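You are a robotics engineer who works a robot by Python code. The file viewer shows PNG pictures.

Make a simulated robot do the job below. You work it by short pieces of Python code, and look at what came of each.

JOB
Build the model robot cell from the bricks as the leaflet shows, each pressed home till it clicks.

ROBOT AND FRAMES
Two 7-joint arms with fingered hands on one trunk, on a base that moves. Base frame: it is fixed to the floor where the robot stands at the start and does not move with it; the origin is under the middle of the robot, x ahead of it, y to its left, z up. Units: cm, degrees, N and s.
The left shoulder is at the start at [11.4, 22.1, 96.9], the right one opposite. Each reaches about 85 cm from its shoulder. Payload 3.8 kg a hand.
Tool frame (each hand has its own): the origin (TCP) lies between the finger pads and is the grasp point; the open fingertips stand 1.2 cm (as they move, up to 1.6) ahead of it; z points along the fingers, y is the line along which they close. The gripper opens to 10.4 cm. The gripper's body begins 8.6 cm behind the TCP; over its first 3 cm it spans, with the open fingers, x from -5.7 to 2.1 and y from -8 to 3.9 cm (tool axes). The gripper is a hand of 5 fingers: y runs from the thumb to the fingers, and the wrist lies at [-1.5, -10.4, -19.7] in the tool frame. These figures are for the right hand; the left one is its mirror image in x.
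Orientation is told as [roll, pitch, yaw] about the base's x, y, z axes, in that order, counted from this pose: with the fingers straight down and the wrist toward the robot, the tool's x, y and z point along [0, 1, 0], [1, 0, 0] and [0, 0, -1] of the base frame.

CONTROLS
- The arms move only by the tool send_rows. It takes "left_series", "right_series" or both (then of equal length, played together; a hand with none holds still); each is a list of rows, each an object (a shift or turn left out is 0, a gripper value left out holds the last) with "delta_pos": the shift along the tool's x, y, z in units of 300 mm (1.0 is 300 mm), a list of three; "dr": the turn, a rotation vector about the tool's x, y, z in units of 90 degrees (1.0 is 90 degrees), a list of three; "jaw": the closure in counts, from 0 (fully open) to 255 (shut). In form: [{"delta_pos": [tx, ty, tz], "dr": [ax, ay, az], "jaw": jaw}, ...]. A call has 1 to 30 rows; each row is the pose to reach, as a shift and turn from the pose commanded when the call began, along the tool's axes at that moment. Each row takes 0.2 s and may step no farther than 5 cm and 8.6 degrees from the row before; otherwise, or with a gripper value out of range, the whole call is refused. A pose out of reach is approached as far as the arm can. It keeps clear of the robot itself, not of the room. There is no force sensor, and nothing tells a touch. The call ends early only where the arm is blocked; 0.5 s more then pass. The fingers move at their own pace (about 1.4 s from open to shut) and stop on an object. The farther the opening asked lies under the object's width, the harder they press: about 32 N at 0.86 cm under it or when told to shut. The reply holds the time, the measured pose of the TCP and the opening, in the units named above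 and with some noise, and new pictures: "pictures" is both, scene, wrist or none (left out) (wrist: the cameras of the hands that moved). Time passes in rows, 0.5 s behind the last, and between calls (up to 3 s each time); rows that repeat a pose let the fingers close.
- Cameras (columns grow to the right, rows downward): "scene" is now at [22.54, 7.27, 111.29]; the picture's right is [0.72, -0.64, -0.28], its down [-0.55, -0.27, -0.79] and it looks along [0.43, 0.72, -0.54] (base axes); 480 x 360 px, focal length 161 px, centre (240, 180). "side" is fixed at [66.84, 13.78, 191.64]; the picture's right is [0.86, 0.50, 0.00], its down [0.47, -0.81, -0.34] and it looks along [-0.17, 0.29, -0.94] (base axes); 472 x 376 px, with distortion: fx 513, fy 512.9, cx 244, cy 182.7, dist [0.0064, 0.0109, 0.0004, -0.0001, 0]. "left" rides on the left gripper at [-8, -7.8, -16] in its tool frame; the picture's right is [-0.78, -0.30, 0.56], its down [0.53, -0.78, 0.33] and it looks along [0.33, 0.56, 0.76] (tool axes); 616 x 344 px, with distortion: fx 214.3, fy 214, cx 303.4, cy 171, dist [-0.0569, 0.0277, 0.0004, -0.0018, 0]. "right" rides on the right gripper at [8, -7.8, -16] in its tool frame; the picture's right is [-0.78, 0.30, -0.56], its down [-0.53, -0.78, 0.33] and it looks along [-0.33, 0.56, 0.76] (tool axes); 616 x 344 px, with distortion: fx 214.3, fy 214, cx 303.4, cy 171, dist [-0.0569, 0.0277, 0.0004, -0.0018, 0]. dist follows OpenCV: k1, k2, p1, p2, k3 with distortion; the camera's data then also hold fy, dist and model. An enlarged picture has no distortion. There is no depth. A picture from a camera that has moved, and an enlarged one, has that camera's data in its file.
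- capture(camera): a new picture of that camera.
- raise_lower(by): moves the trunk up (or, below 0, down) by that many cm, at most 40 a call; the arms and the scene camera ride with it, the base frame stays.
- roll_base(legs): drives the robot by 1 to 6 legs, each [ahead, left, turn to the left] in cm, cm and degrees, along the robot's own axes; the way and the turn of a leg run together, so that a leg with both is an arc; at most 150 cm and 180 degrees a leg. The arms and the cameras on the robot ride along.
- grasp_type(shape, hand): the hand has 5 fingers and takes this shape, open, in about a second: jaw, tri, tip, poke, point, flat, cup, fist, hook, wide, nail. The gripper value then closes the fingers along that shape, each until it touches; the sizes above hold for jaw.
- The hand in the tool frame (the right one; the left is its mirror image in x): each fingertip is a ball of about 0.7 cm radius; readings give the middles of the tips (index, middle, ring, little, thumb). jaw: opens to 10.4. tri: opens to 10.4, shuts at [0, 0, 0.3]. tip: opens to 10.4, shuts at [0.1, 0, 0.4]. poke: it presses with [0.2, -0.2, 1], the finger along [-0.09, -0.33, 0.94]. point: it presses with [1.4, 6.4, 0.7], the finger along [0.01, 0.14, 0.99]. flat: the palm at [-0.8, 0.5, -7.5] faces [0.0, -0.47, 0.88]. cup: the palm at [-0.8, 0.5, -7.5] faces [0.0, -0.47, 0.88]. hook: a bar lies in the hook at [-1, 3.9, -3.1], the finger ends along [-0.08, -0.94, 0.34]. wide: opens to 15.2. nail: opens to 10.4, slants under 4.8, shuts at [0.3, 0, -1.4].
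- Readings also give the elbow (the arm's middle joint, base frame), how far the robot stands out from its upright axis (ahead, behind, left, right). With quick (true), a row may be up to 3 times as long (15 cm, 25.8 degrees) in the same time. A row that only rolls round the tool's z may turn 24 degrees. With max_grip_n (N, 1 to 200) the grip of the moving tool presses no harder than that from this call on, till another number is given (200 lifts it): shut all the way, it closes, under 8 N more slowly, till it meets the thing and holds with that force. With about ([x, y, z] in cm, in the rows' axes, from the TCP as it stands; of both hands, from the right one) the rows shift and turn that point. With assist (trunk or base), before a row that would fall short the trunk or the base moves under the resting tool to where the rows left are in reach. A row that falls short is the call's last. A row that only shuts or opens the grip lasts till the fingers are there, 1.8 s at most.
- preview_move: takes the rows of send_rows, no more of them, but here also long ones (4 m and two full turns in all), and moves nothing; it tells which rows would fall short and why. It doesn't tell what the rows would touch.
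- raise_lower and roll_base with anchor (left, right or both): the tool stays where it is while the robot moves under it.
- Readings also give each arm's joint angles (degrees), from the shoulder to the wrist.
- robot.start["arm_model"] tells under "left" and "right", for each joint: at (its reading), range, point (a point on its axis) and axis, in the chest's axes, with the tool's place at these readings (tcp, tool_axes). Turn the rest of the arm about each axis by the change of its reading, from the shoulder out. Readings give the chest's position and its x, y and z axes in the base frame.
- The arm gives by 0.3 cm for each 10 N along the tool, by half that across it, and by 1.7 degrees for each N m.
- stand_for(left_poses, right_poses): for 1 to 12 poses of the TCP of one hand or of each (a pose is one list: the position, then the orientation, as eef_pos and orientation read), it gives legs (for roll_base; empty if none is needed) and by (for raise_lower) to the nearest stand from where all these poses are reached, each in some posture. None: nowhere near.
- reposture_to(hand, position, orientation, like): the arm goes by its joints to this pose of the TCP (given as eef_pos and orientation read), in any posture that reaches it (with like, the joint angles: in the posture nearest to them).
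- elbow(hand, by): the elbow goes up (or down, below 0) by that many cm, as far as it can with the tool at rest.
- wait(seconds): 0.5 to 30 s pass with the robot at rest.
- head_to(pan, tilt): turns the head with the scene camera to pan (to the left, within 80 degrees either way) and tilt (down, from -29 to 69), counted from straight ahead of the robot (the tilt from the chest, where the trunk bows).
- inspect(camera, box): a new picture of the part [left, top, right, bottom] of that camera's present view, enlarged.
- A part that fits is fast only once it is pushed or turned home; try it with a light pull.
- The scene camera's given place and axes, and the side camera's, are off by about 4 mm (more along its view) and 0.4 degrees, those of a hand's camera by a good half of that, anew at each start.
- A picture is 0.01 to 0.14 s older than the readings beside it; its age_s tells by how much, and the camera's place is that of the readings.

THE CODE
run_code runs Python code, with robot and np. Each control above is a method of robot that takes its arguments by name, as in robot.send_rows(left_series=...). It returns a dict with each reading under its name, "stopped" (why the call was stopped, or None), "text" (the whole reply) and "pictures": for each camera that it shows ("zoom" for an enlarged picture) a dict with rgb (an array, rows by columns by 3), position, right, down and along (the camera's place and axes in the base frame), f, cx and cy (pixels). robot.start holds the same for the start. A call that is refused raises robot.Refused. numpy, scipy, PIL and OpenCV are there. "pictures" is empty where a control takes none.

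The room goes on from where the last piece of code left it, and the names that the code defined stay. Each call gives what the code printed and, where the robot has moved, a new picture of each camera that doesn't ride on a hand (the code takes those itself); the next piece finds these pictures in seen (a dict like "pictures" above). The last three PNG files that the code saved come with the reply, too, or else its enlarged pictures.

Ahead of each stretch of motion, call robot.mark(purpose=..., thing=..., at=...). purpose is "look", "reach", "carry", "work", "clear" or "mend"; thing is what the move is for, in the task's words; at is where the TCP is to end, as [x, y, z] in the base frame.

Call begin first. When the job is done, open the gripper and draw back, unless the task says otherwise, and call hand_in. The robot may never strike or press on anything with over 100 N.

Request:
begin()

```text
The code runs in /workdir/runs/start0.
time_s: 0.0
left_eef_pos: [29.59, 45.32, 106.76]
left_orientation: [-0.1, 0.0, 0.1]
left_gripper_width: 10.37
left_shape: jaw
left_fingertips: [[-0.62, 5.77, 0.26], [1.11, 5.87, 0.32], [2.81, 5.94, -0.03], [4.29, 5.77, -1.85], [-0.01, -5.88, 0.24]]
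left_joint angles: [-50.6, 73.8, 138.7, 113.0, 108.1, -115.2, 13.1]
left_elbow: [4.62, 50.82, 97.24]
right_eef_pos: [49.59, 3.85, 110.95]
right_orientation: [0.0, 0.0, 0.0]
right_gripper_width: 10.35
right_shape: jaw
right_fingertips: [[0.63, 5.84, 0.28], [-1.11, 5.87, 0.41], [-2.82, 5.91, -0.05], [-4.32, 5.69, -1.93], [-0.03, -5.87, 0.24]]
right_joint angles: [139.9, 10.1, -61.9, 84.2, 77.6, -115.2, 69.1]
right_elbow: [36.38, -24.7, 111.9]
trunk travel left (down, up): [-7.5, 38.1]
robot x, y, heading: [0.07, 0.2, -0.0]
stands out: [57.2, 31.6, 57.1, 32.0]
chest position: [7.63, 0.02, 98.33]
chest axes: [[0.9295, -0.0001, -0.3689], [0.0, 1.0, -0.0001], [0.3689, 0.0001, 0.9295]]
head pan, tilt: [50.4, 20.3]
at 0 s; pictures: scene, side
```

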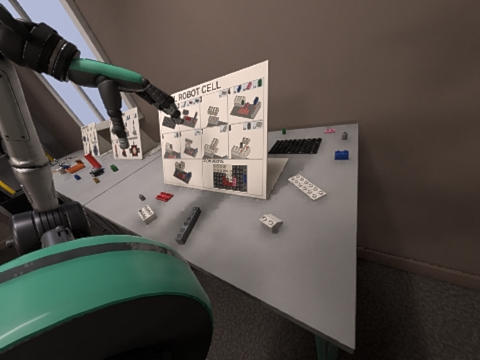

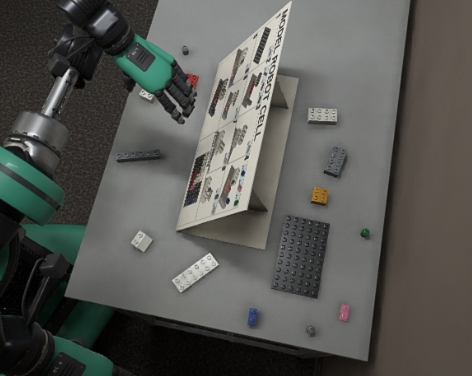

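```python
import numpy as np, cv2
from PIL import Image
s=robot.start
print(s.keys())
print(s['text'])
for k,v in s['pictures'].items():
    print(k,{a:b for a,b in v.items() if a!='rgb'})
print(s['arm_model'])
r=robot.inspect(camera='scene',box=[150,55,290,205])
print(r['pictures']['zoom']['rgb'].shape, {a:b for a,b in r['pictures']['zoom'].items() if a!='rgb'})
```

```text
dict_keys(['stopped', 'text', 'time_s', 'left_eef_pos', 'left_orientation', 'left_gripper_width', 'left_shape', 'left_fingertips', 'left_joint angles', 'left_elbow', 'right_eef_pos', 'right_orientation', 'right_gripper_width', 'right_shape', 'right_fingertips', 'right_joint angles', 'right_elbow', 'trunk travel left (down, up)', 'robot x, y, heading', 'stands out', 'chest position', 'chest axes', 'head pan, tilt', 'pictures', 'arm_model'])
time_s: 0.0
left_eef_pos: [29.59, 45.32, 106.76]
left_orientation: [-0.1, 0.0, 0.1]
left_gripper_width: 10.37
left_shape: jaw
left_fingertips: [[-0.62, 5.77, 0.26], [1.11, 5.87, 0.32], [2.81, 5.94, -0.03], [4.29, 5.77, -1.85], [-0.01, -5.88, 0.24]]
left_joint angles: [-50.6, 73.8, 138.7, 113.0, 108.1, -115.2, 13.1]
left_elbow: [4.62, 50.82, 97.24]
right_eef_pos: [49.59, 3.85, 110.95]
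right_orientation: [0.0, 0.0, 0.0]
right_gripper_width: 10.35
right_shape: jaw
right_fingertips: [[0.63, 5.84, 0.28], [-1.11, 5.87, 0.41], [-2.82, 5.91, -0.05], [-4.32, 5.69, -1.93], [-0.03, -5.87, 0.24]]
right_joint angles: [139.9, 10.1, -61.9, 84.2, 77.6, -115.2, 69.1]
right_elbow: [36.38, -24.7, 111.9]
trunk travel left (down, up): [-7.5, 38.1]
robot x, y, heading: [0.07, 0.2, -0.0]
stands out: [57.2, 31.6, 57.1, 32.0]
chest position: [7.63, 0.02, 98.33]
chest axes: [[0.9295, -0.0001, -0.3689], [0.0, 1.0, -0.0001], [0.3689, 0.0001, 0.9295]]
head pan, tilt: [50.4, 20.3]
scene {'position': array([ 22.54,   7.27, 111.29]), 'right': array([ 0.7159, -0.6378, -0.284 ]), 'down': array([-0.5518, -0.2676, -0.7898]), 'along': array([ 0.4278,  0.7222, -0.5436]), 'f': 161.3, 'cx': 240.0, 'cy': 180.0, 'age_s': 0.026}
right {'position': array([ 41.81,  11.97, 126.87]), 'right': array([ 0.296 , -0.7751,  0.5582]), 'down': array([-0.7769, -0.5353, -0.3315]), 'along': array([ 0.5558, -0.3356, -0.7606]), 'f': 214.3, 'cx': 303.4, 'cy': 171.0, 'fy': 214.0, 'dist': array([-0.0569,  0.0277,  0.0004, -0.0018,  0.    ]), 'model': 'radial', 'age_s': 0.028}
left {'position': array([ 21.85,  37.27, 122.63]), 'right': array([-0.2967, -0.7763, -0.556 ]), 'down': array([-0.7767,  0.535 , -0.3325]), 'along': array([ 0.5555,  0.3332, -0.7618]), 'f': 214.3, 'cx': 303.4, 'cy': 171.0, 'fy': 214.0, 'dist': array([-0.0569,  0.0277,  0.0004, -0.0018,  0.    ]), 'model': 'radial', 'age_s': 0.032}
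side {'position': array([ 66.84,  13.78, 191.64]), 'right': array([0.8636, 0.5041, 0.    ]), 'down': array([ 0.4747, -0.8133, -0.3366]), 'along': array([-0.1697,  0.2907, -0.9417]), 'f': 513.0, 'cx': 244.0, 'cy': 182.7, 'fy': 512.9, 'dist': array([ 0.0064,  0.0109,  0.0004, -0.0001,  0.    ]), 'model': 'radial', 'age_s': 0.072}
{'left': {'at': [-50.61, 73.77, 138.73, 112.96, 108.05, -115.17, 13.08], 'range': [[-66.0, 170.0], [-23.0, 147.0], [-147.0, 147.0], [2.0, 144.0], [-164.0, 164.0], [-115.0, 115.0], [-172.0, 172.0]], 'point': [[3.96, 15.19, 0.02], [3.96, 22.1, 0.02], [2.07, 30.51, -1.53], [-2.31, 50.68, -2.25], [-1.88, 51.36, 8.62], [0.25, 46.79, 30.35], [4.95, 46.79, 27.49]], 'axis': [[0.0, -1.0, -0.0001], [0.6349, 0.0001, -0.7726], [0.2159, -0.9602, 0.1773], [0.9763, 0.2101, -0.0515], [-0.0955, 0.2049, -0.9741], [-0.1181, -0.974, -0.1933], [-0.854, 0.0002, 0.5203]], 'slides': [False, False, False, False, False, False, False], 'tcp': [17.23, 45.28, 15.87], 'tool_axes': [[0.0003, 1.0, 0.0], [0.9295, -0.0003, 0.3689], [0.3689, -0.0001, -0.9295]]}, 'right': {'at': [139.9, 10.11, -61.86, 84.18, 77.63, -115.17, 69.15], 'range': [[-66.0, 170.0], [-23.0, 147.0], [-147.0, 147.0], [2.0, 144.0], [-164.0, 164.0], [-115.0, 115.0], [-172.0, 172.0]], 'point': [[3.96, -15.22, 0.01], [3.96, -22.12, 0.01], [9.52, -23.66, 6.61], [21.7, -24.69, 23.26], [21.59, -16.59, 30.56], [17.23, 2.28, 41.63], [21.93, 2.28, 38.77]], 'axis': [[0.0, -1.0, -0.0001], [0.7651, 0.0001, -0.6439], [0.6339, -0.1757, 0.7532], [-0.728, -0.4643, 0.5044], [-0.1955, 0.8458, 0.4964], [0.4859, -0.3561, 0.7982], [0.8542, -0.0001, -0.52]], 'slides': [False, False, False, False, False, False, False], 'tcp': [34.22, 3.78, 27.15], 'tool_axes': [[0.0002, 1.0, 0.0001], [0.9294, -0.0002, 0.3692], [0.3692, 0.0, -0.9294]]}}
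(360, 480, 3) {'position': array([ 22.54,   7.27, 111.29]), 'right': array([ 0.7159, -0.6378, -0.284 ]), 'down': array([-0.5518, -0.2676, -0.7898]), 'along': array([ 0.4278,  0.7222, -0.5436]), 'f': 387.2, 'cx': 288.0, 'cy': 300.0, 'age_s': 0.026}
at 0 s; pictures: 002_zoom.png
```

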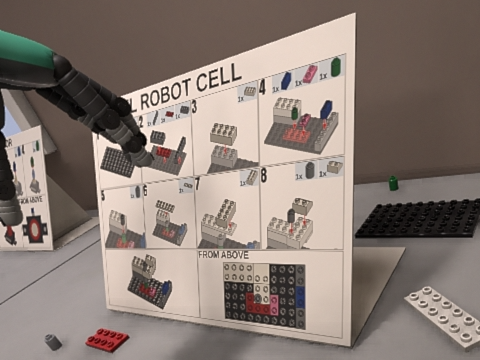

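```python
def zoom(cam,box):
    r=robot.inspect(camera=cam,box=list(box))
    return r['pictures']['zoom']
def save(img,name,scale=1):
    if scale!=1:
        img=cv2.resize(img,None,fx=scale,fy=scale,interpolation=cv2.INTER_CUBIC)
    Image.fromarray(img.astype(np.uint8)).save(name)
z1=zoom('scene',[200,72,280,132]); z2=zoom('scene',[200,112,280,172]); z3=zoom('scene',[200,147,280,207])
save(z1['rgb'],'a.png',2);save(z2['rgb'],'b.png',2);save(z3['rgb'],'c.png',2)
```

```text
at 0 s; pictures: a.png, b.png, c.png
```

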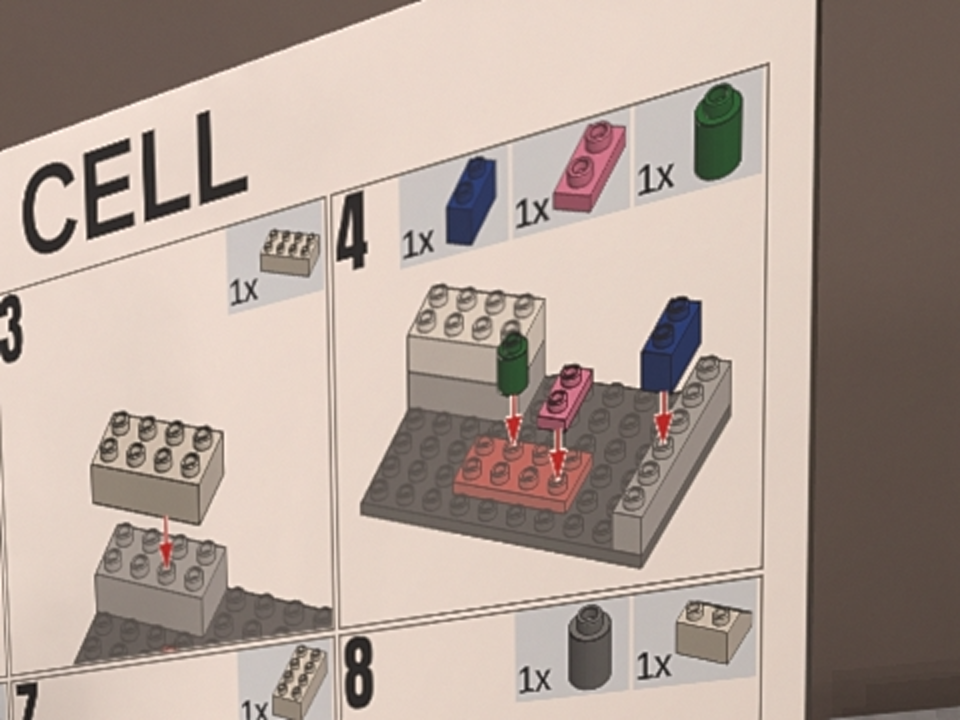

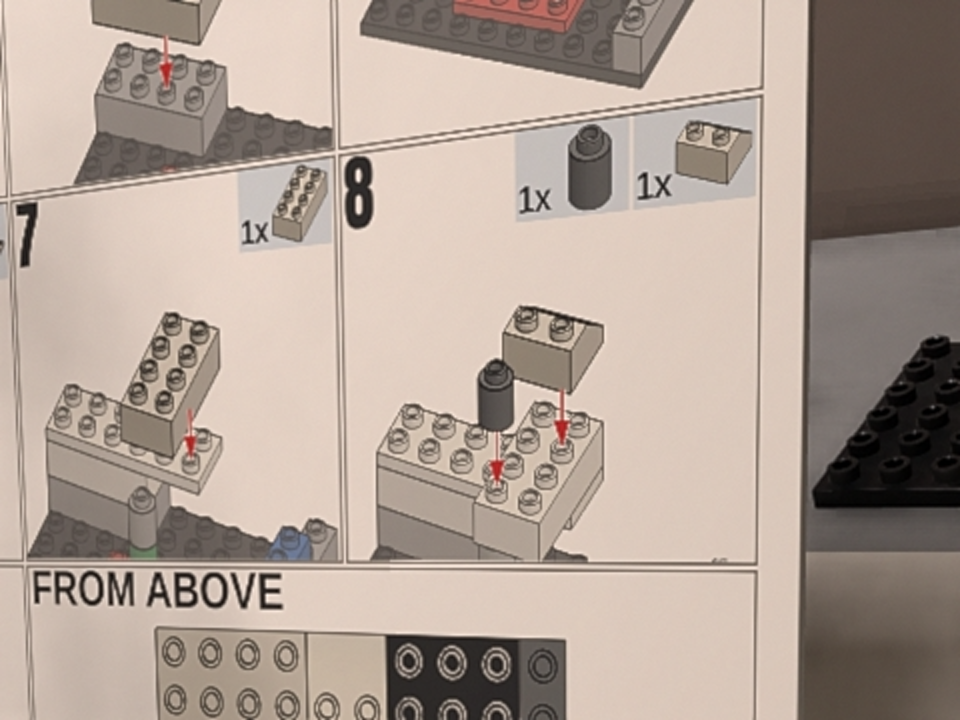

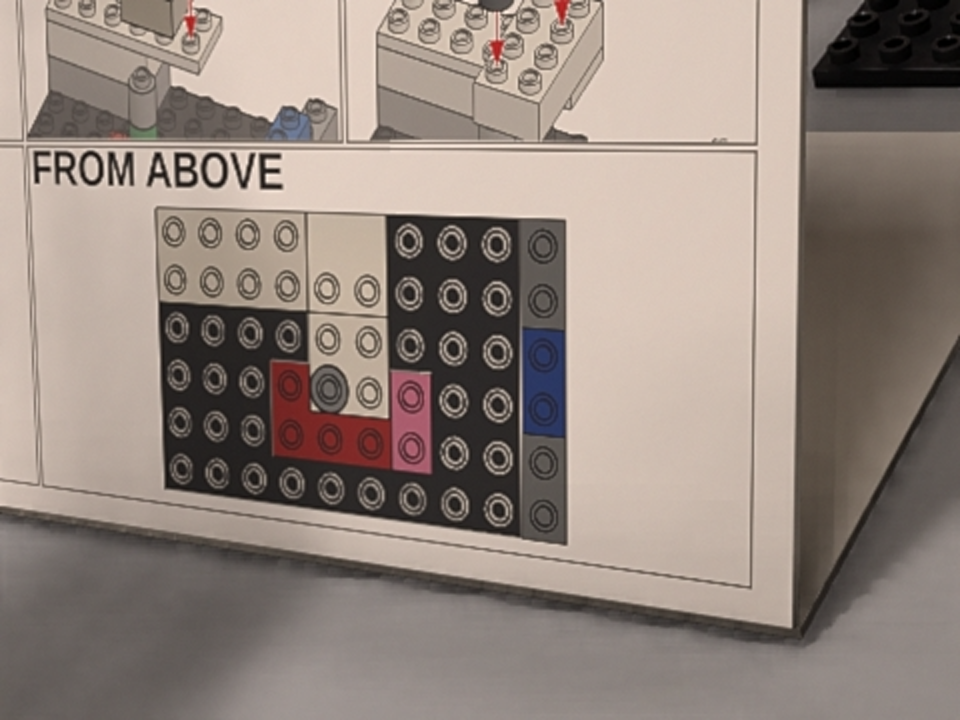

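```python
z4=zoom('scene',[155,85,215,135]); z5=zoom('scene',[155,120,215,165]); z6=zoom('scene',[155,150,215,195])
save(z4['rgb'],'a.png',2);save(z5['rgb'],'b.png',2);save(z6['rgb'],'c.png',2)
```

```text
at 0 s; pictures: a.png, b.png, c.png
```

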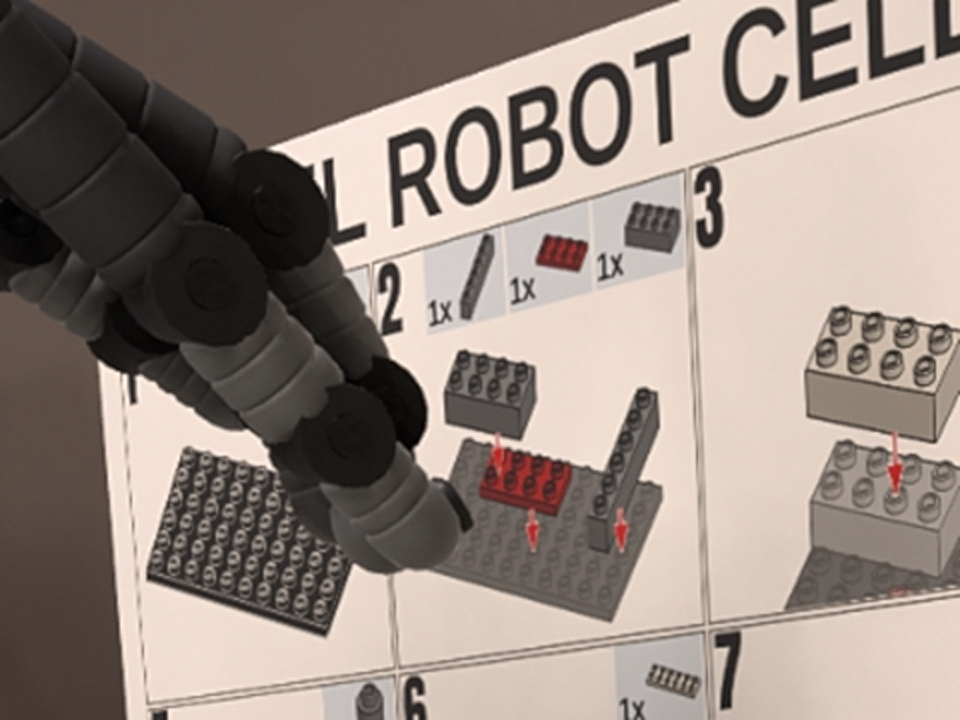

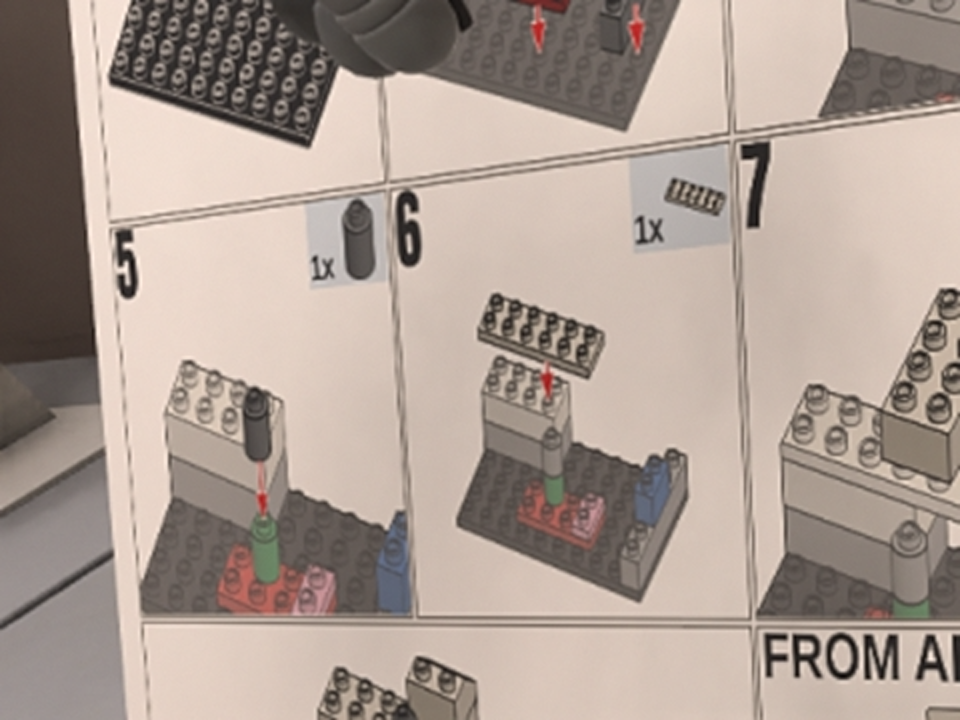

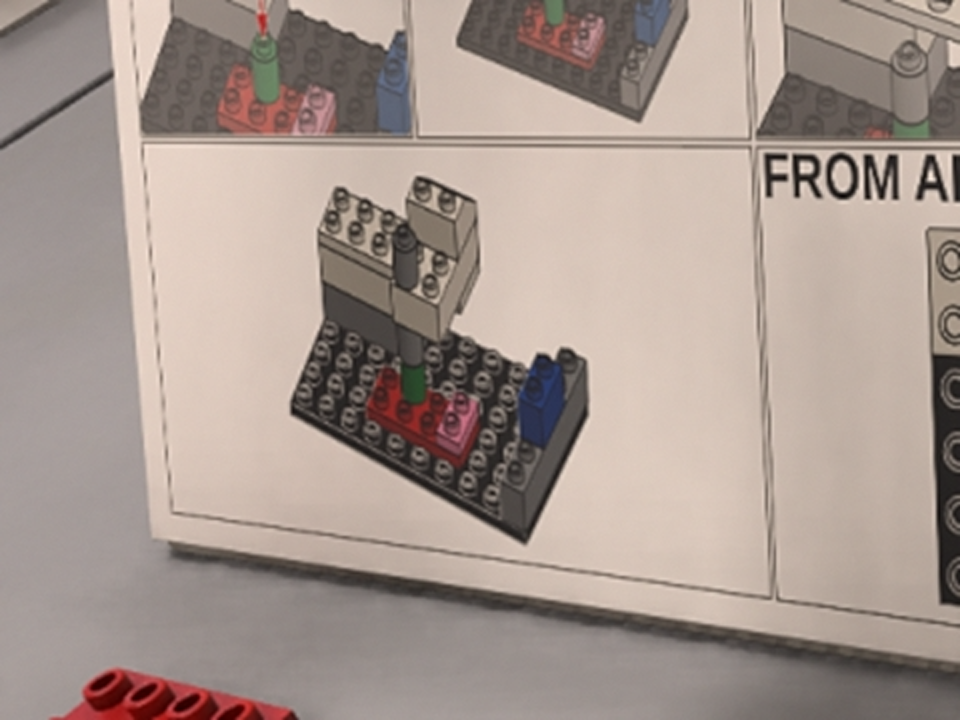

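```python
z7=zoom('side',[240,80,400,240]); z8=zoom('side',[230,200,400,360]); z9=zoom('side',[90,20,260,310])
save(z7['rgb'],'a.png',2);save(z8['rgb'],'b.png',2);save(z9['rgb'],'c.png',2)
```

```text
at 0 s; pictures: a.png, b.png, c.png
```

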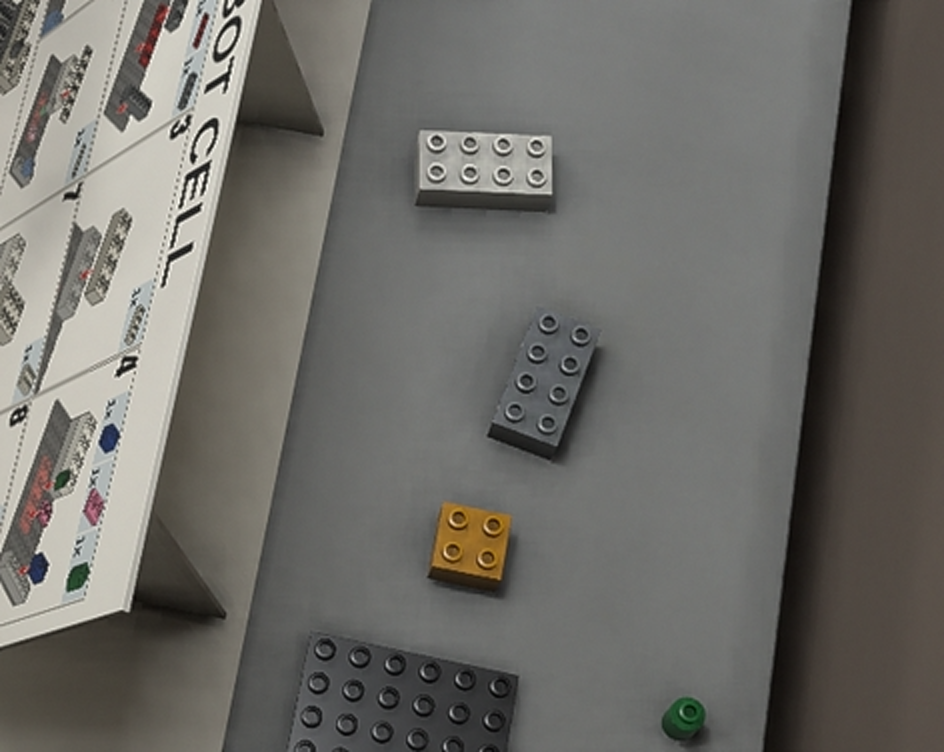

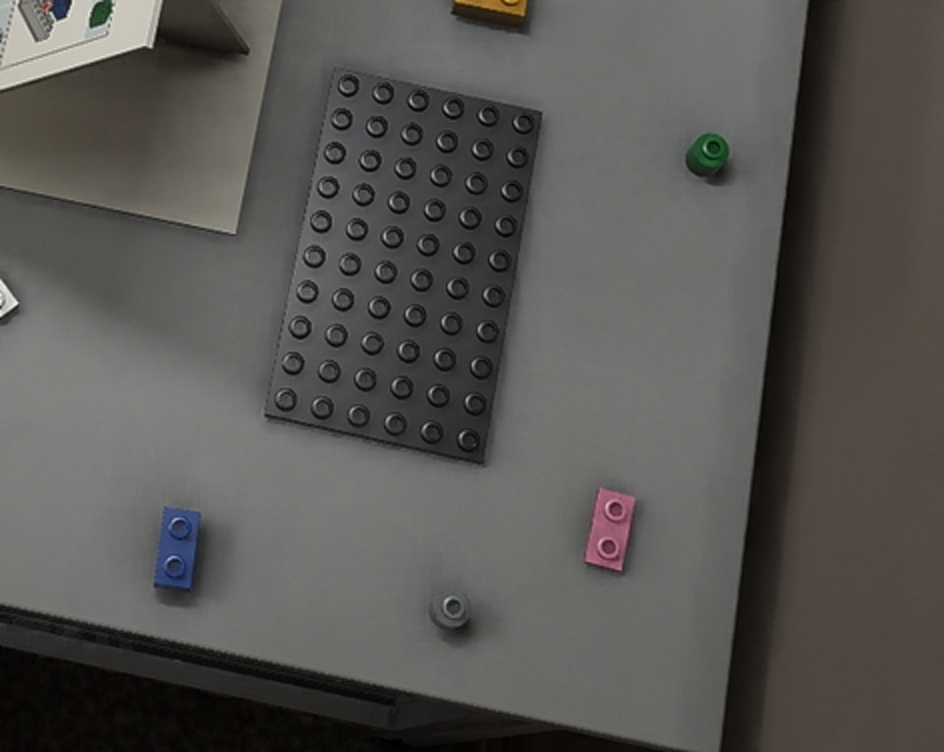

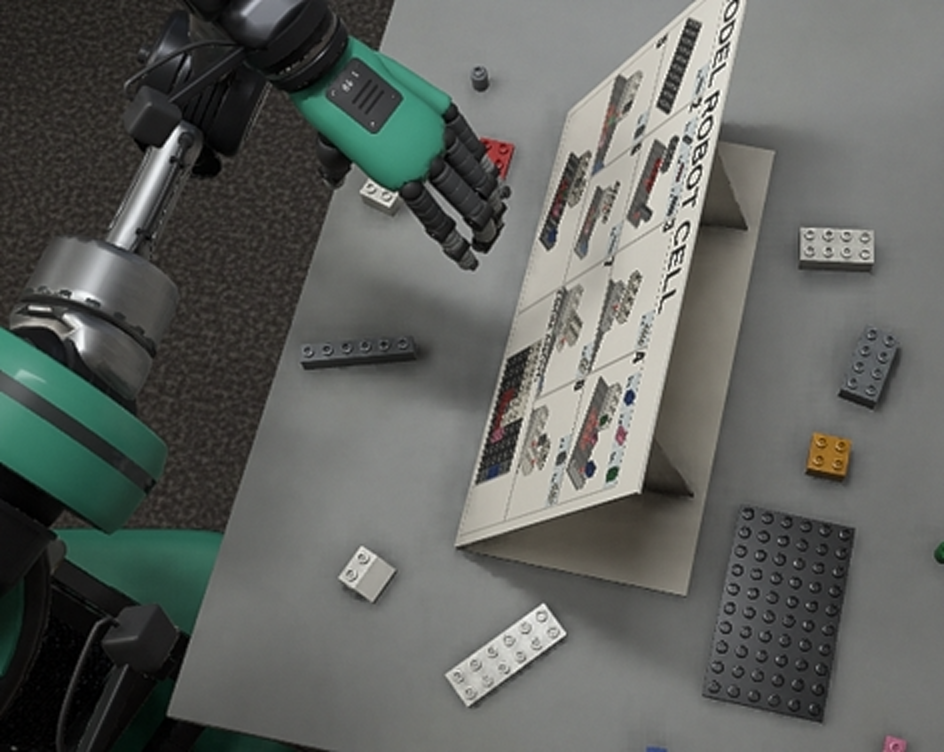

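```python
P0=s['pictures']
save(P0['left']['rgb'],'a.png',2);save(P0['right']['rgb'],'b.png',2);save(P0['side']['rgb'],'c.png',2.5)
```

```text
at 0 s; pictures: a.png, b.png, c.png
```

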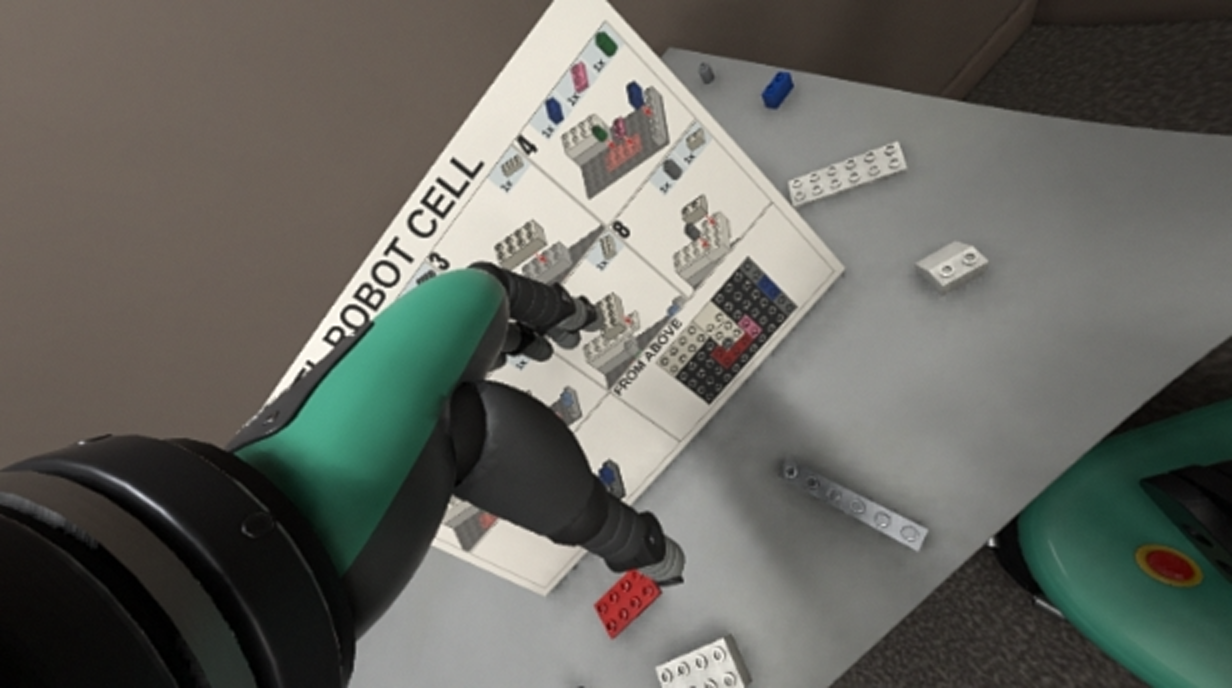

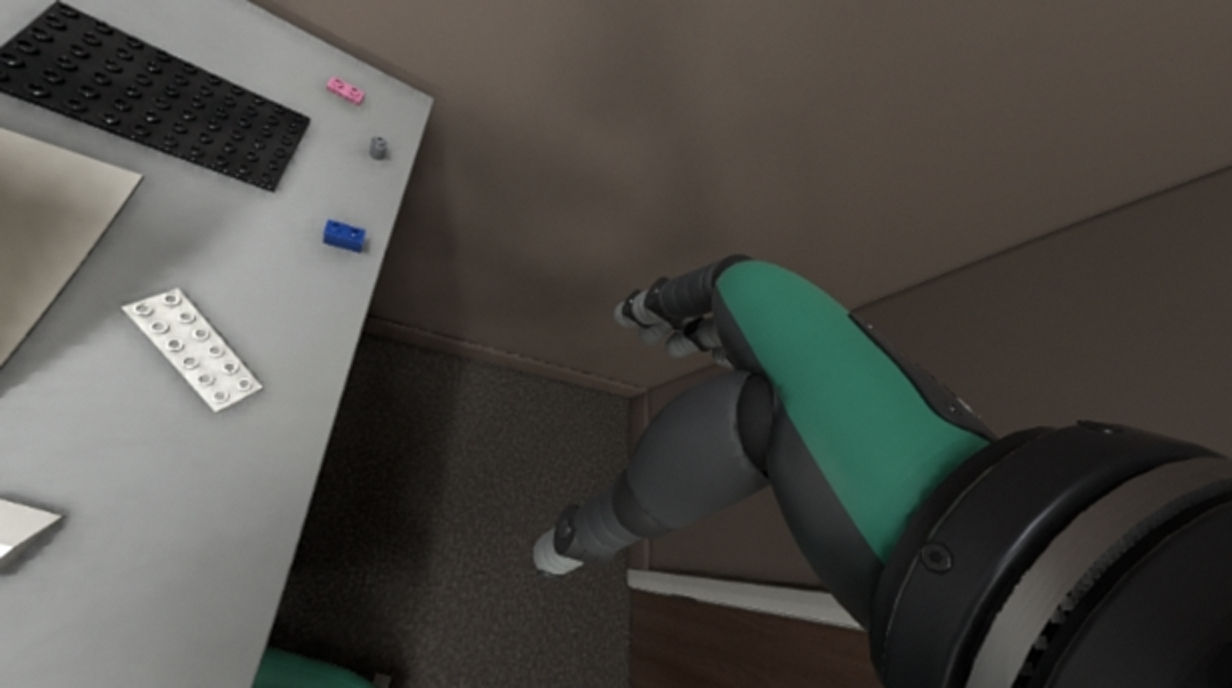

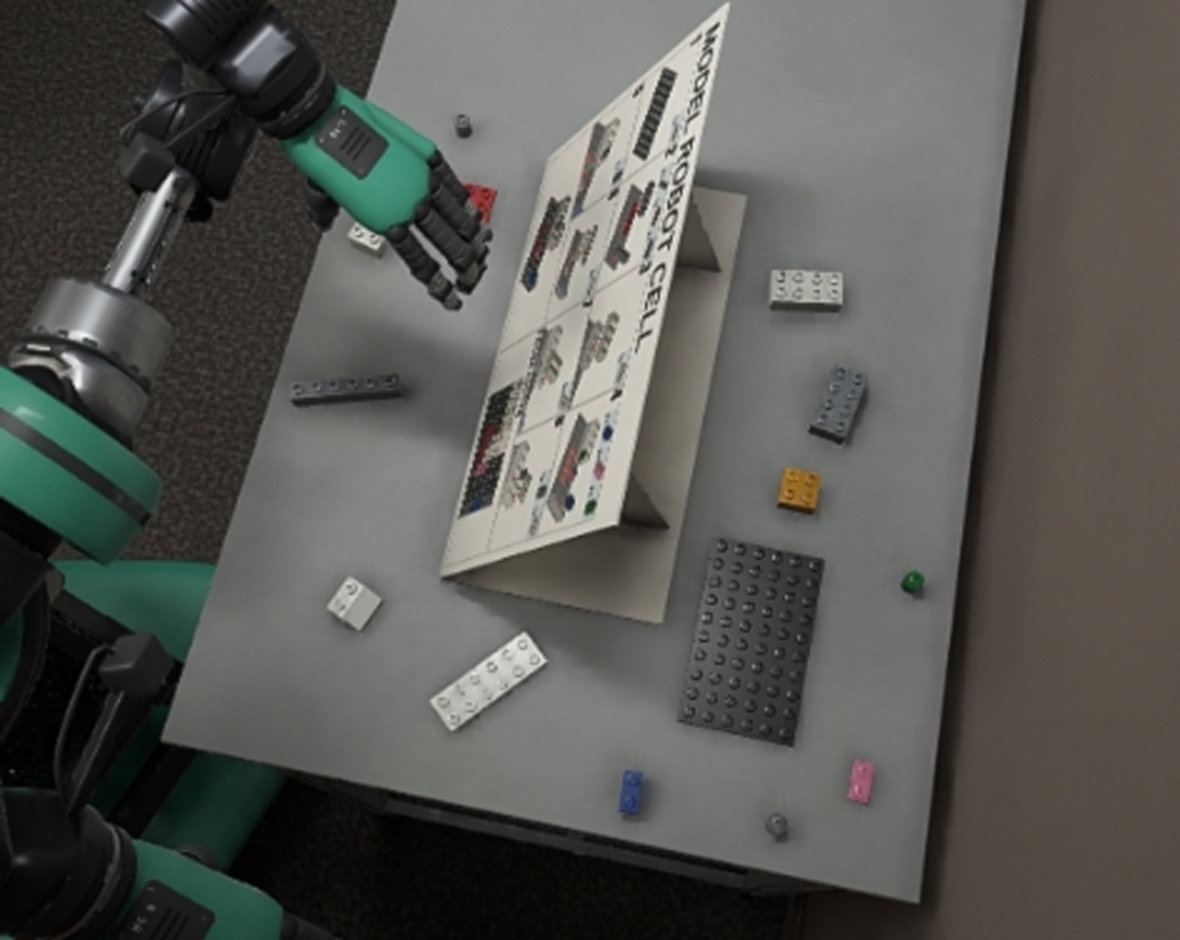

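```python
from scipy.spatial.transform import Rotation as Rot
from scipy.optimize import least_squares
def camK(c):
    K=np.array([[c['f'],0,c['cx']],[0,c.get('fy',c['f']),c['cy']],[0,0,1.]])
    d=np.array(c.get('dist',np.zeros(5)),float)
    return K,d
def camR(c):
    M=np.array([c['right'],c['down'],c['along']],float)
    U,_,Vt=np.linalg.svd(M); return U@Vt
def ray(c,uv):
    K,d=camK(c)
    p=cv2.undistortPointsIter(np.array([[uv]],float),K,d,None,None,(3,50,1e-9))[0,0]
    v=camR(c).T@np.array([p[0],p[1],1]); return np.array(c['position'],float),v/np.linalg.norm(v)
def proj(c,X):
    K,d=camK(c); X=np.atleast_2d(np.array(X,float))
    Y=(X-np.array(c['position']))@camR(c).T
    return cv2.projectPoints(Y,np.zeros(3),np.zeros(3),K,d)[0][:,0]
def onz(c,uv,z):
    o,v=ray(c,uv); return o+v*(z-o[2])/v[2]
def tri(obs):
    A=np.zeros((3,3));b=np.zeros(3)
    for c,uv in obs:
        o,v=ray(c,uv);M=np.eye(3)-np.outer(v,v);A+=M;b+=M@o
    X=np.linalg.solve(A,b)
    return X,[np.round(proj(c,X)[0]-np.array(uv),1) for c,uv in obs]
np.set_printoptions(precision=2,suppress=True,linewidth=160)
S,Sc,L,R=P0['side'],P0['scene'],P0['left'],P0['right']
print('far corner',tri([(S,(919/2.5,902/2.5)),(R,(433/2,98/2)),(L,(668/2,48/2)),(Sc,(358,124))]))
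print('near corner',tri([(S,(162/2.5,740/2.5)),(Sc,(354,352))]))
print('leaflet bl',tri([(S,(442/2.5,577/2.5)),(L,(845/2,270/2)),(z3,(800/2,632/2))]))
print('leaflet top',tri([(S,(617/2.5,526/2.5)),(Sc,(268.5,60))]))
print('leaflet top2',onz(S,(729/2.5,3/2.5),100))
print('leaflet back',tri([(S,(662/2.5,623/2.5)),(R,(143/2,175/2))]))
print('plate corner',tri([(S,(793/2.5,745/2.5)),(R,(310/2,118/2))]))
print('plate corner',tri([(S,(679/2.5,720/2.5)),(R,(275/2,188/2))]))
```

```text
far corner (array([87.66, 27.24, 84.65]), [array([ 2.2, -0.5]), array([-0.7,  3. ]), array([ 0.8, -0.4]), array([-0.2, -1.5])])
near corner (array([28.31,  7.02, 84.77]), [array([ 0. , -0.1]), array([0.2, 0.1])])
leaflet bl (array([40.91, 29.9 , 84.99]), [array([0.4, 1. ]), array([0.7, 0.5]), array([-4.6, -2.9])])
leaflet top (array([ 55.18,  34.68, 111.1 ]), [array([0. , 0.3]), array([-0.2,  0. ])])
leaflet top2 [ 38.16  83.41 100.  ]
leaflet back (array([59.1 , 35.6 , 86.91]), [array([0. , 0.3]), array([-0.6, -0.1])])
plate corner (array([72.99, 32.37, 86.94]), [array([ 0. , -0.4]), array([0.5, 0.2])])
plate corner (array([64.15, 29.41, 87.2 ]), [array([ 0. , -0.2]), array([0.3, 0.1])])
at 0 s; pictures: none, as the robot has not moved
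```

```python
C0=np.array([28.3,7.0]); th=np.radians(18.8)
ea=np.array([np.cos(th),np.sin(th)]); eb=np.array([-np.sin(th),np.cos(th)])
def toT(X):
    X=np.array(X,float); d=X[...,:2]-C0
    return np.stack([d@ea,d@eb,X[...,2]],-1)
def frT(X):
    X=np.array(X,float); p=C0+X[...,0:1]*ea+X[...,1:2]*eb
    return np.concatenate([p,X[...,2:3]],-1)
zt=85.0
items={'1x6':(346,385,2),'red':(475,203,.7),'whiteF':(365,232,2),'greyRF':(463,120,2),'slope':(354,600,1.5),'w26':(489,680,.7),'blue':(631,788,2),'greyRB':(777,823,2),'pink':(860,780,.7),'green':(913,578,2),'orange':(800,486,2),'grey24':(840,398,2),'whiteB':(807,285,2),
'bp1':(715,537,.6),'bp2':(824,558,.6),'bp3':(793,745,.6),'bp4':(679,720,.6),'leaf_bl':(442,577,0),'leaf_br':(662,623,0),'leaf_far':(746,196,0),'leaf_farfront':(548,160,0),'leaftop':(617,526,26),'leaftop2':(729,3,26),'tb1':(162,740,0),'tb2':(919,902,0),'tb3':(1024,0,0),'tb4':(396,0,0)}
for k,(u,v,h) in items.items(): print(k,toT(onz(S,(u/2.5,v/2.5),zt+h)))
for uv in [(365,335),(500,368),(630,402),(632,570)]: print('wall',toT(onz(R,(uv[0]/2,uv[1]/2),0)))
for uv in [(360,258),(420,272),(479,288)]: print('wall',toT(onz(Sc,uv,0)))
print('robot',toT([0,0,0]))
za=zoom('scene',[240,240,480,360]); zb=zoom('side',[0,220,400,376]); zc=zoom('right',[100,120,460,344])
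g=lambda im:(255*(im/255.)**0.55)
save(g(za['rgb']),'a.png',2);save(g(zb['rgb']),'b.png',2);save(g(zc['rgb']),'c.png',2)
```

```text
1x6 [ 7.02 32.62 87.  ]
red [13.59 53.51 85.7 ]
whiteF [ 4.66 47.77 87.  ]
greyRF [10.66 61.37 87.  ]
slope [12.73 14.09 86.5 ]
w26 [25.24  9.94 85.7 ]
blue [38.41  3.65 87.  ]
greyRB [50.16  3.32 87.  ]
pink [56.33  8.06 85.7 ]
green [58.25 25.13 87.  ]
orange [47.76 31.29 87.  ]
grey24 [49.99 40.07 87.  ]
whiteB [45.49 50.49 87.  ]
bp1 [41.42 25.76 85.6 ]
bp2 [50.86 25.78 85.6 ]
bp3 [50.64  9.73 85.6 ]
bp4 [41.21  9.86 85.6 ]
leaf_bl [19.19 17.81 85.  ]
leaf_br [38.35 17.63 85.  ]
leaf_far [38.53 59.77 85.  ]
leaf_farfront [19.21 59.9  85.  ]
leaftop [ 34.34  17.62 111.  ]
leaftop2 [ 34.52  60.14 111.  ]
tb1 [ 0.1  -0.01 85.  ]
tb2 [62.22 -0.17 85.  ]
tb3 [62.32 87.7  85.  ]
tb4 [ 0.14 75.12 85.  ]
wall [63.51 -1.87  0.  ]
wall [ 63.35 -41.74   0.  ]
wall [ 62.11 -94.    -0.  ]
wall [  4.49 -95.59   0.  ]
wall [62.64 -8.81  0.  ]
wall [ 64.02 -34.27   0.  ]
wall [ 63.93 -53.13   0.  ]
robot [-29.05   2.49   0.  ]
at 0 s; pictures: a.png, b.png, c.png
```

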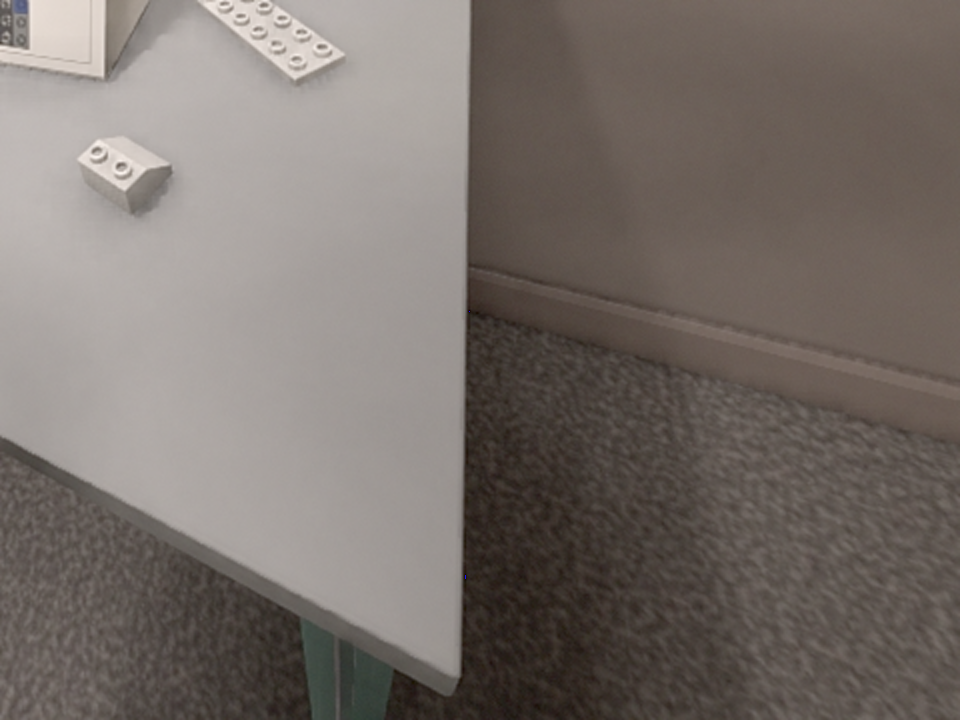

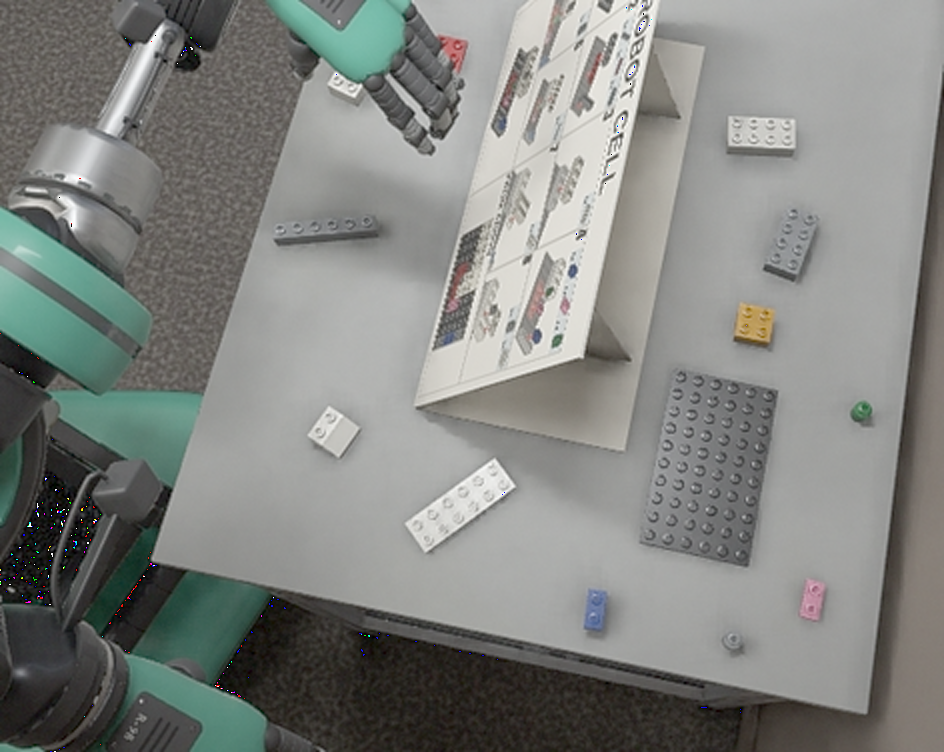

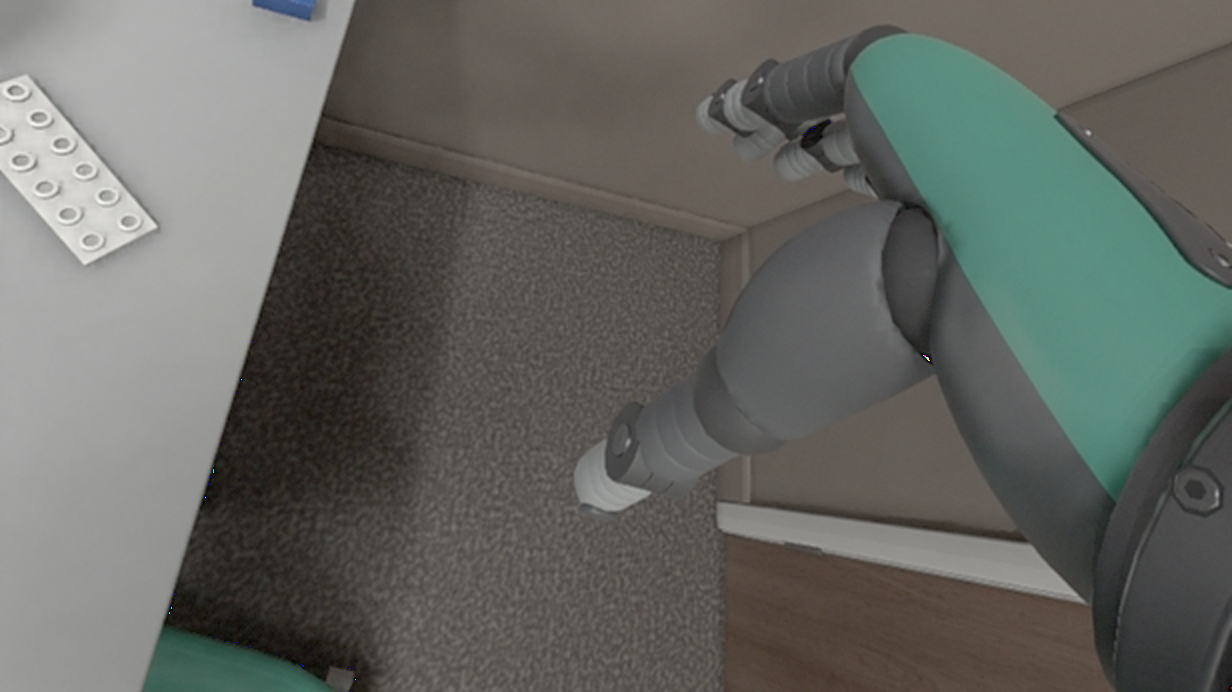

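```python
AM=s['arm_model']
R0=np.array([[0,1,0],[1,0,0],[0,0,-1.]]).T   # columns: tool axes in base
def ori2R(o): return Rot.from_euler('xyz',o,degrees=True).as_matrix()@R0
def R2ori(M): return Rot.from_matrix(M@R0.T).as_euler('xyz',degrees=True)
def rodr(a,t):
    K=np.array([[0,-a[2],a[1]],[a[2],0,-a[0]],[-a[1],a[0],0]]);return np.eye(3)+np.sin(t)*K+(1-np.cos(t))*K@K
for h in AM:
    m=AM[h]; m['_p']=np.array(m['point']); m['_a']=np.array(m['axis'])/np.linalg.norm(m['axis'],axis=1)[:,None]; m['_r']=np.array(m['range']); m['_T']=np.array(m['tool_axes']).T
def fk(h,q,chest):
    m=AM[h]; Rc,pc=chest; Rm=Rc.copy(); t=pc.copy(); pts=[];ax=[]
    for i in range(7):
        p=m['_p'][i];a=m['_a'][i]
        pts.append(Rm@p+t);ax.append(Rm@a)
        Q=rodr(a,np.radians(q[i]-m['at'][i])); t=t+Rm@(p-Q@p); Rm=Rm@Q
    return Rm@np.array(m['tcp'])+t, Rm@m['_T'], np.array(pts), np.array(ax)
def chest_of(r): return np.array(r['chest axes']).T, np.array(r['chest position'],float)
for h in AM:
    p,M,pts,ax=fk(h,s[h+'_joint angles'],chest_of(s)); print(h,p,R2ori(M)); print(pts); print(ax[-1])
    p,M,pts,ax=fk(h,np.zeros(7),(np.eye(3),np.zeros(3))); print('zero',p); print(pts); print(ax)
for z in [86,100,120,140]:
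  for x in [100]:
    r=robot.stand_for(right_poses=[[x,-22,z,0,0,0]]); print(x,z,{k:v for k,v in r.items() if k not in('pictures',)})
for uv,z in [((290,770),20),((220,563),20),((200,880),20),((60,562),20)]: print('base',onz(S,(uv[0]/2.5,uv[1]/2.5),z),onz(S,(uv[0]/2.5,uv[1]/2.5),40))
zb=zoom('side',[80,290,240,376]); zc=zoom('side',[220,290,380,376])
g=lambda im:np.clip(255*(im/255.)**0.5,0,255)
save(g(zb['rgb']),'b.png',2);save(g(zc['rgb']),'c.png',2)
```

```text
left [ 29.5   45.26 106.7 ] [-0.    0.07 -0.09]
[[ 11.32  15.21  96.89]
 [ 11.32  22.12  96.89]
 [  8.99  30.53  96.14]
 [  4.67  50.7   97.09]
 [  9.08  51.37 107.03]
 [ 19.08  46.79 126.44]
 [ 22.39  46.78 122.04]]
[-0.6  0.   0.8]
zero [  0.46  20.62 -84.01]
[[  3.96  15.19   0.02]
 [  3.96  22.1    0.02]
 [  3.96  22.1   -8.74]
 [  6.93  22.11 -29.18]
 [  3.97  22.11 -39.67]
 [  3.98  22.12 -61.98]
 [  3.98  22.12 -67.48]]
[[ 0. -1. -0.]
 [ 1.  0.  0.]
 [-0. -0.  1.]
 [-0. -1. -0.]
 [-0. -0.  1.]
 [ 0. -1. -0.]
 [-0. -0.  1.]]
right [ 49.46   3.79 110.92] [-0.11 -0.04 -0.  ]
[[ 11.31 -15.2   96.88]
 [ 11.31 -22.1   96.88]
 [ 18.92 -23.64 100.96]
 [ 36.38 -24.66 111.95]
 [ 38.97 -16.56 118.76]
 [ 39.     2.32 130.64]
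 [ 42.32   2.32 126.25]]
[ 0.6 -0.  -0.8]
zero [  0.45 -20.63 -84.05]
[[  3.96 -15.22   0.01]
 [  3.96 -22.12   0.01]
 [  3.96 -22.12  -8.76]
 [  6.92 -22.13 -29.2 ]
 [  3.97 -22.13 -39.7 ]
 [  3.97 -22.13 -62.  ]
 [  3.98 -22.13 -67.51]]
[[ 0. -1. -0.]
 [-1.  0. -0.]
 [ 0.  0. -1.]
 [ 0. -1. -0.]
 [ 0.  0. -1.]
 [ 0. -1. -0.]
 [ 0.  0. -1.]]
100 86 {'stopped': None, 'text': 'legs: [[37.5, -22.5, 0.0]]\nby: 0.0', 'legs': [[37.5, -22.5, 0.0]], 'by': 0.0}
100 100 {'stopped': None, 'text': 'legs: [[45.0, -22.5, 0.0]]\nby: 0.0', 'legs': [[45.0, -22.5, 0.0]], 'by': 0.0}
100 120 {'stopped': None, 'text': 'legs: [[60.0, -15.0, 0.0]]\nby: 0.0', 'legs': [[60.0, -15.0, 0.0]], 'by': 0.0}
100 140 {'stopped': None, 'text': 'legs: [[60.0, -15.0, 0.0]]\nby: 20.0', 'legs': [[60.0, -15.0, 0.0]], 'by': 20.0}
base [21.72  8.19 20.  ] [26.98  8.84 40.  ]
base [-2.7  26.21 20.  ] [ 5.4  24.76 40.  ]
base [19.73 -8.71 20.  ] [25.22 -6.09 40.  ]
base [-21.8   15.25  20.  ] [-11.47  15.08  40.  ]
at 0 s; pictures: scene, side, b.png, c.png
```

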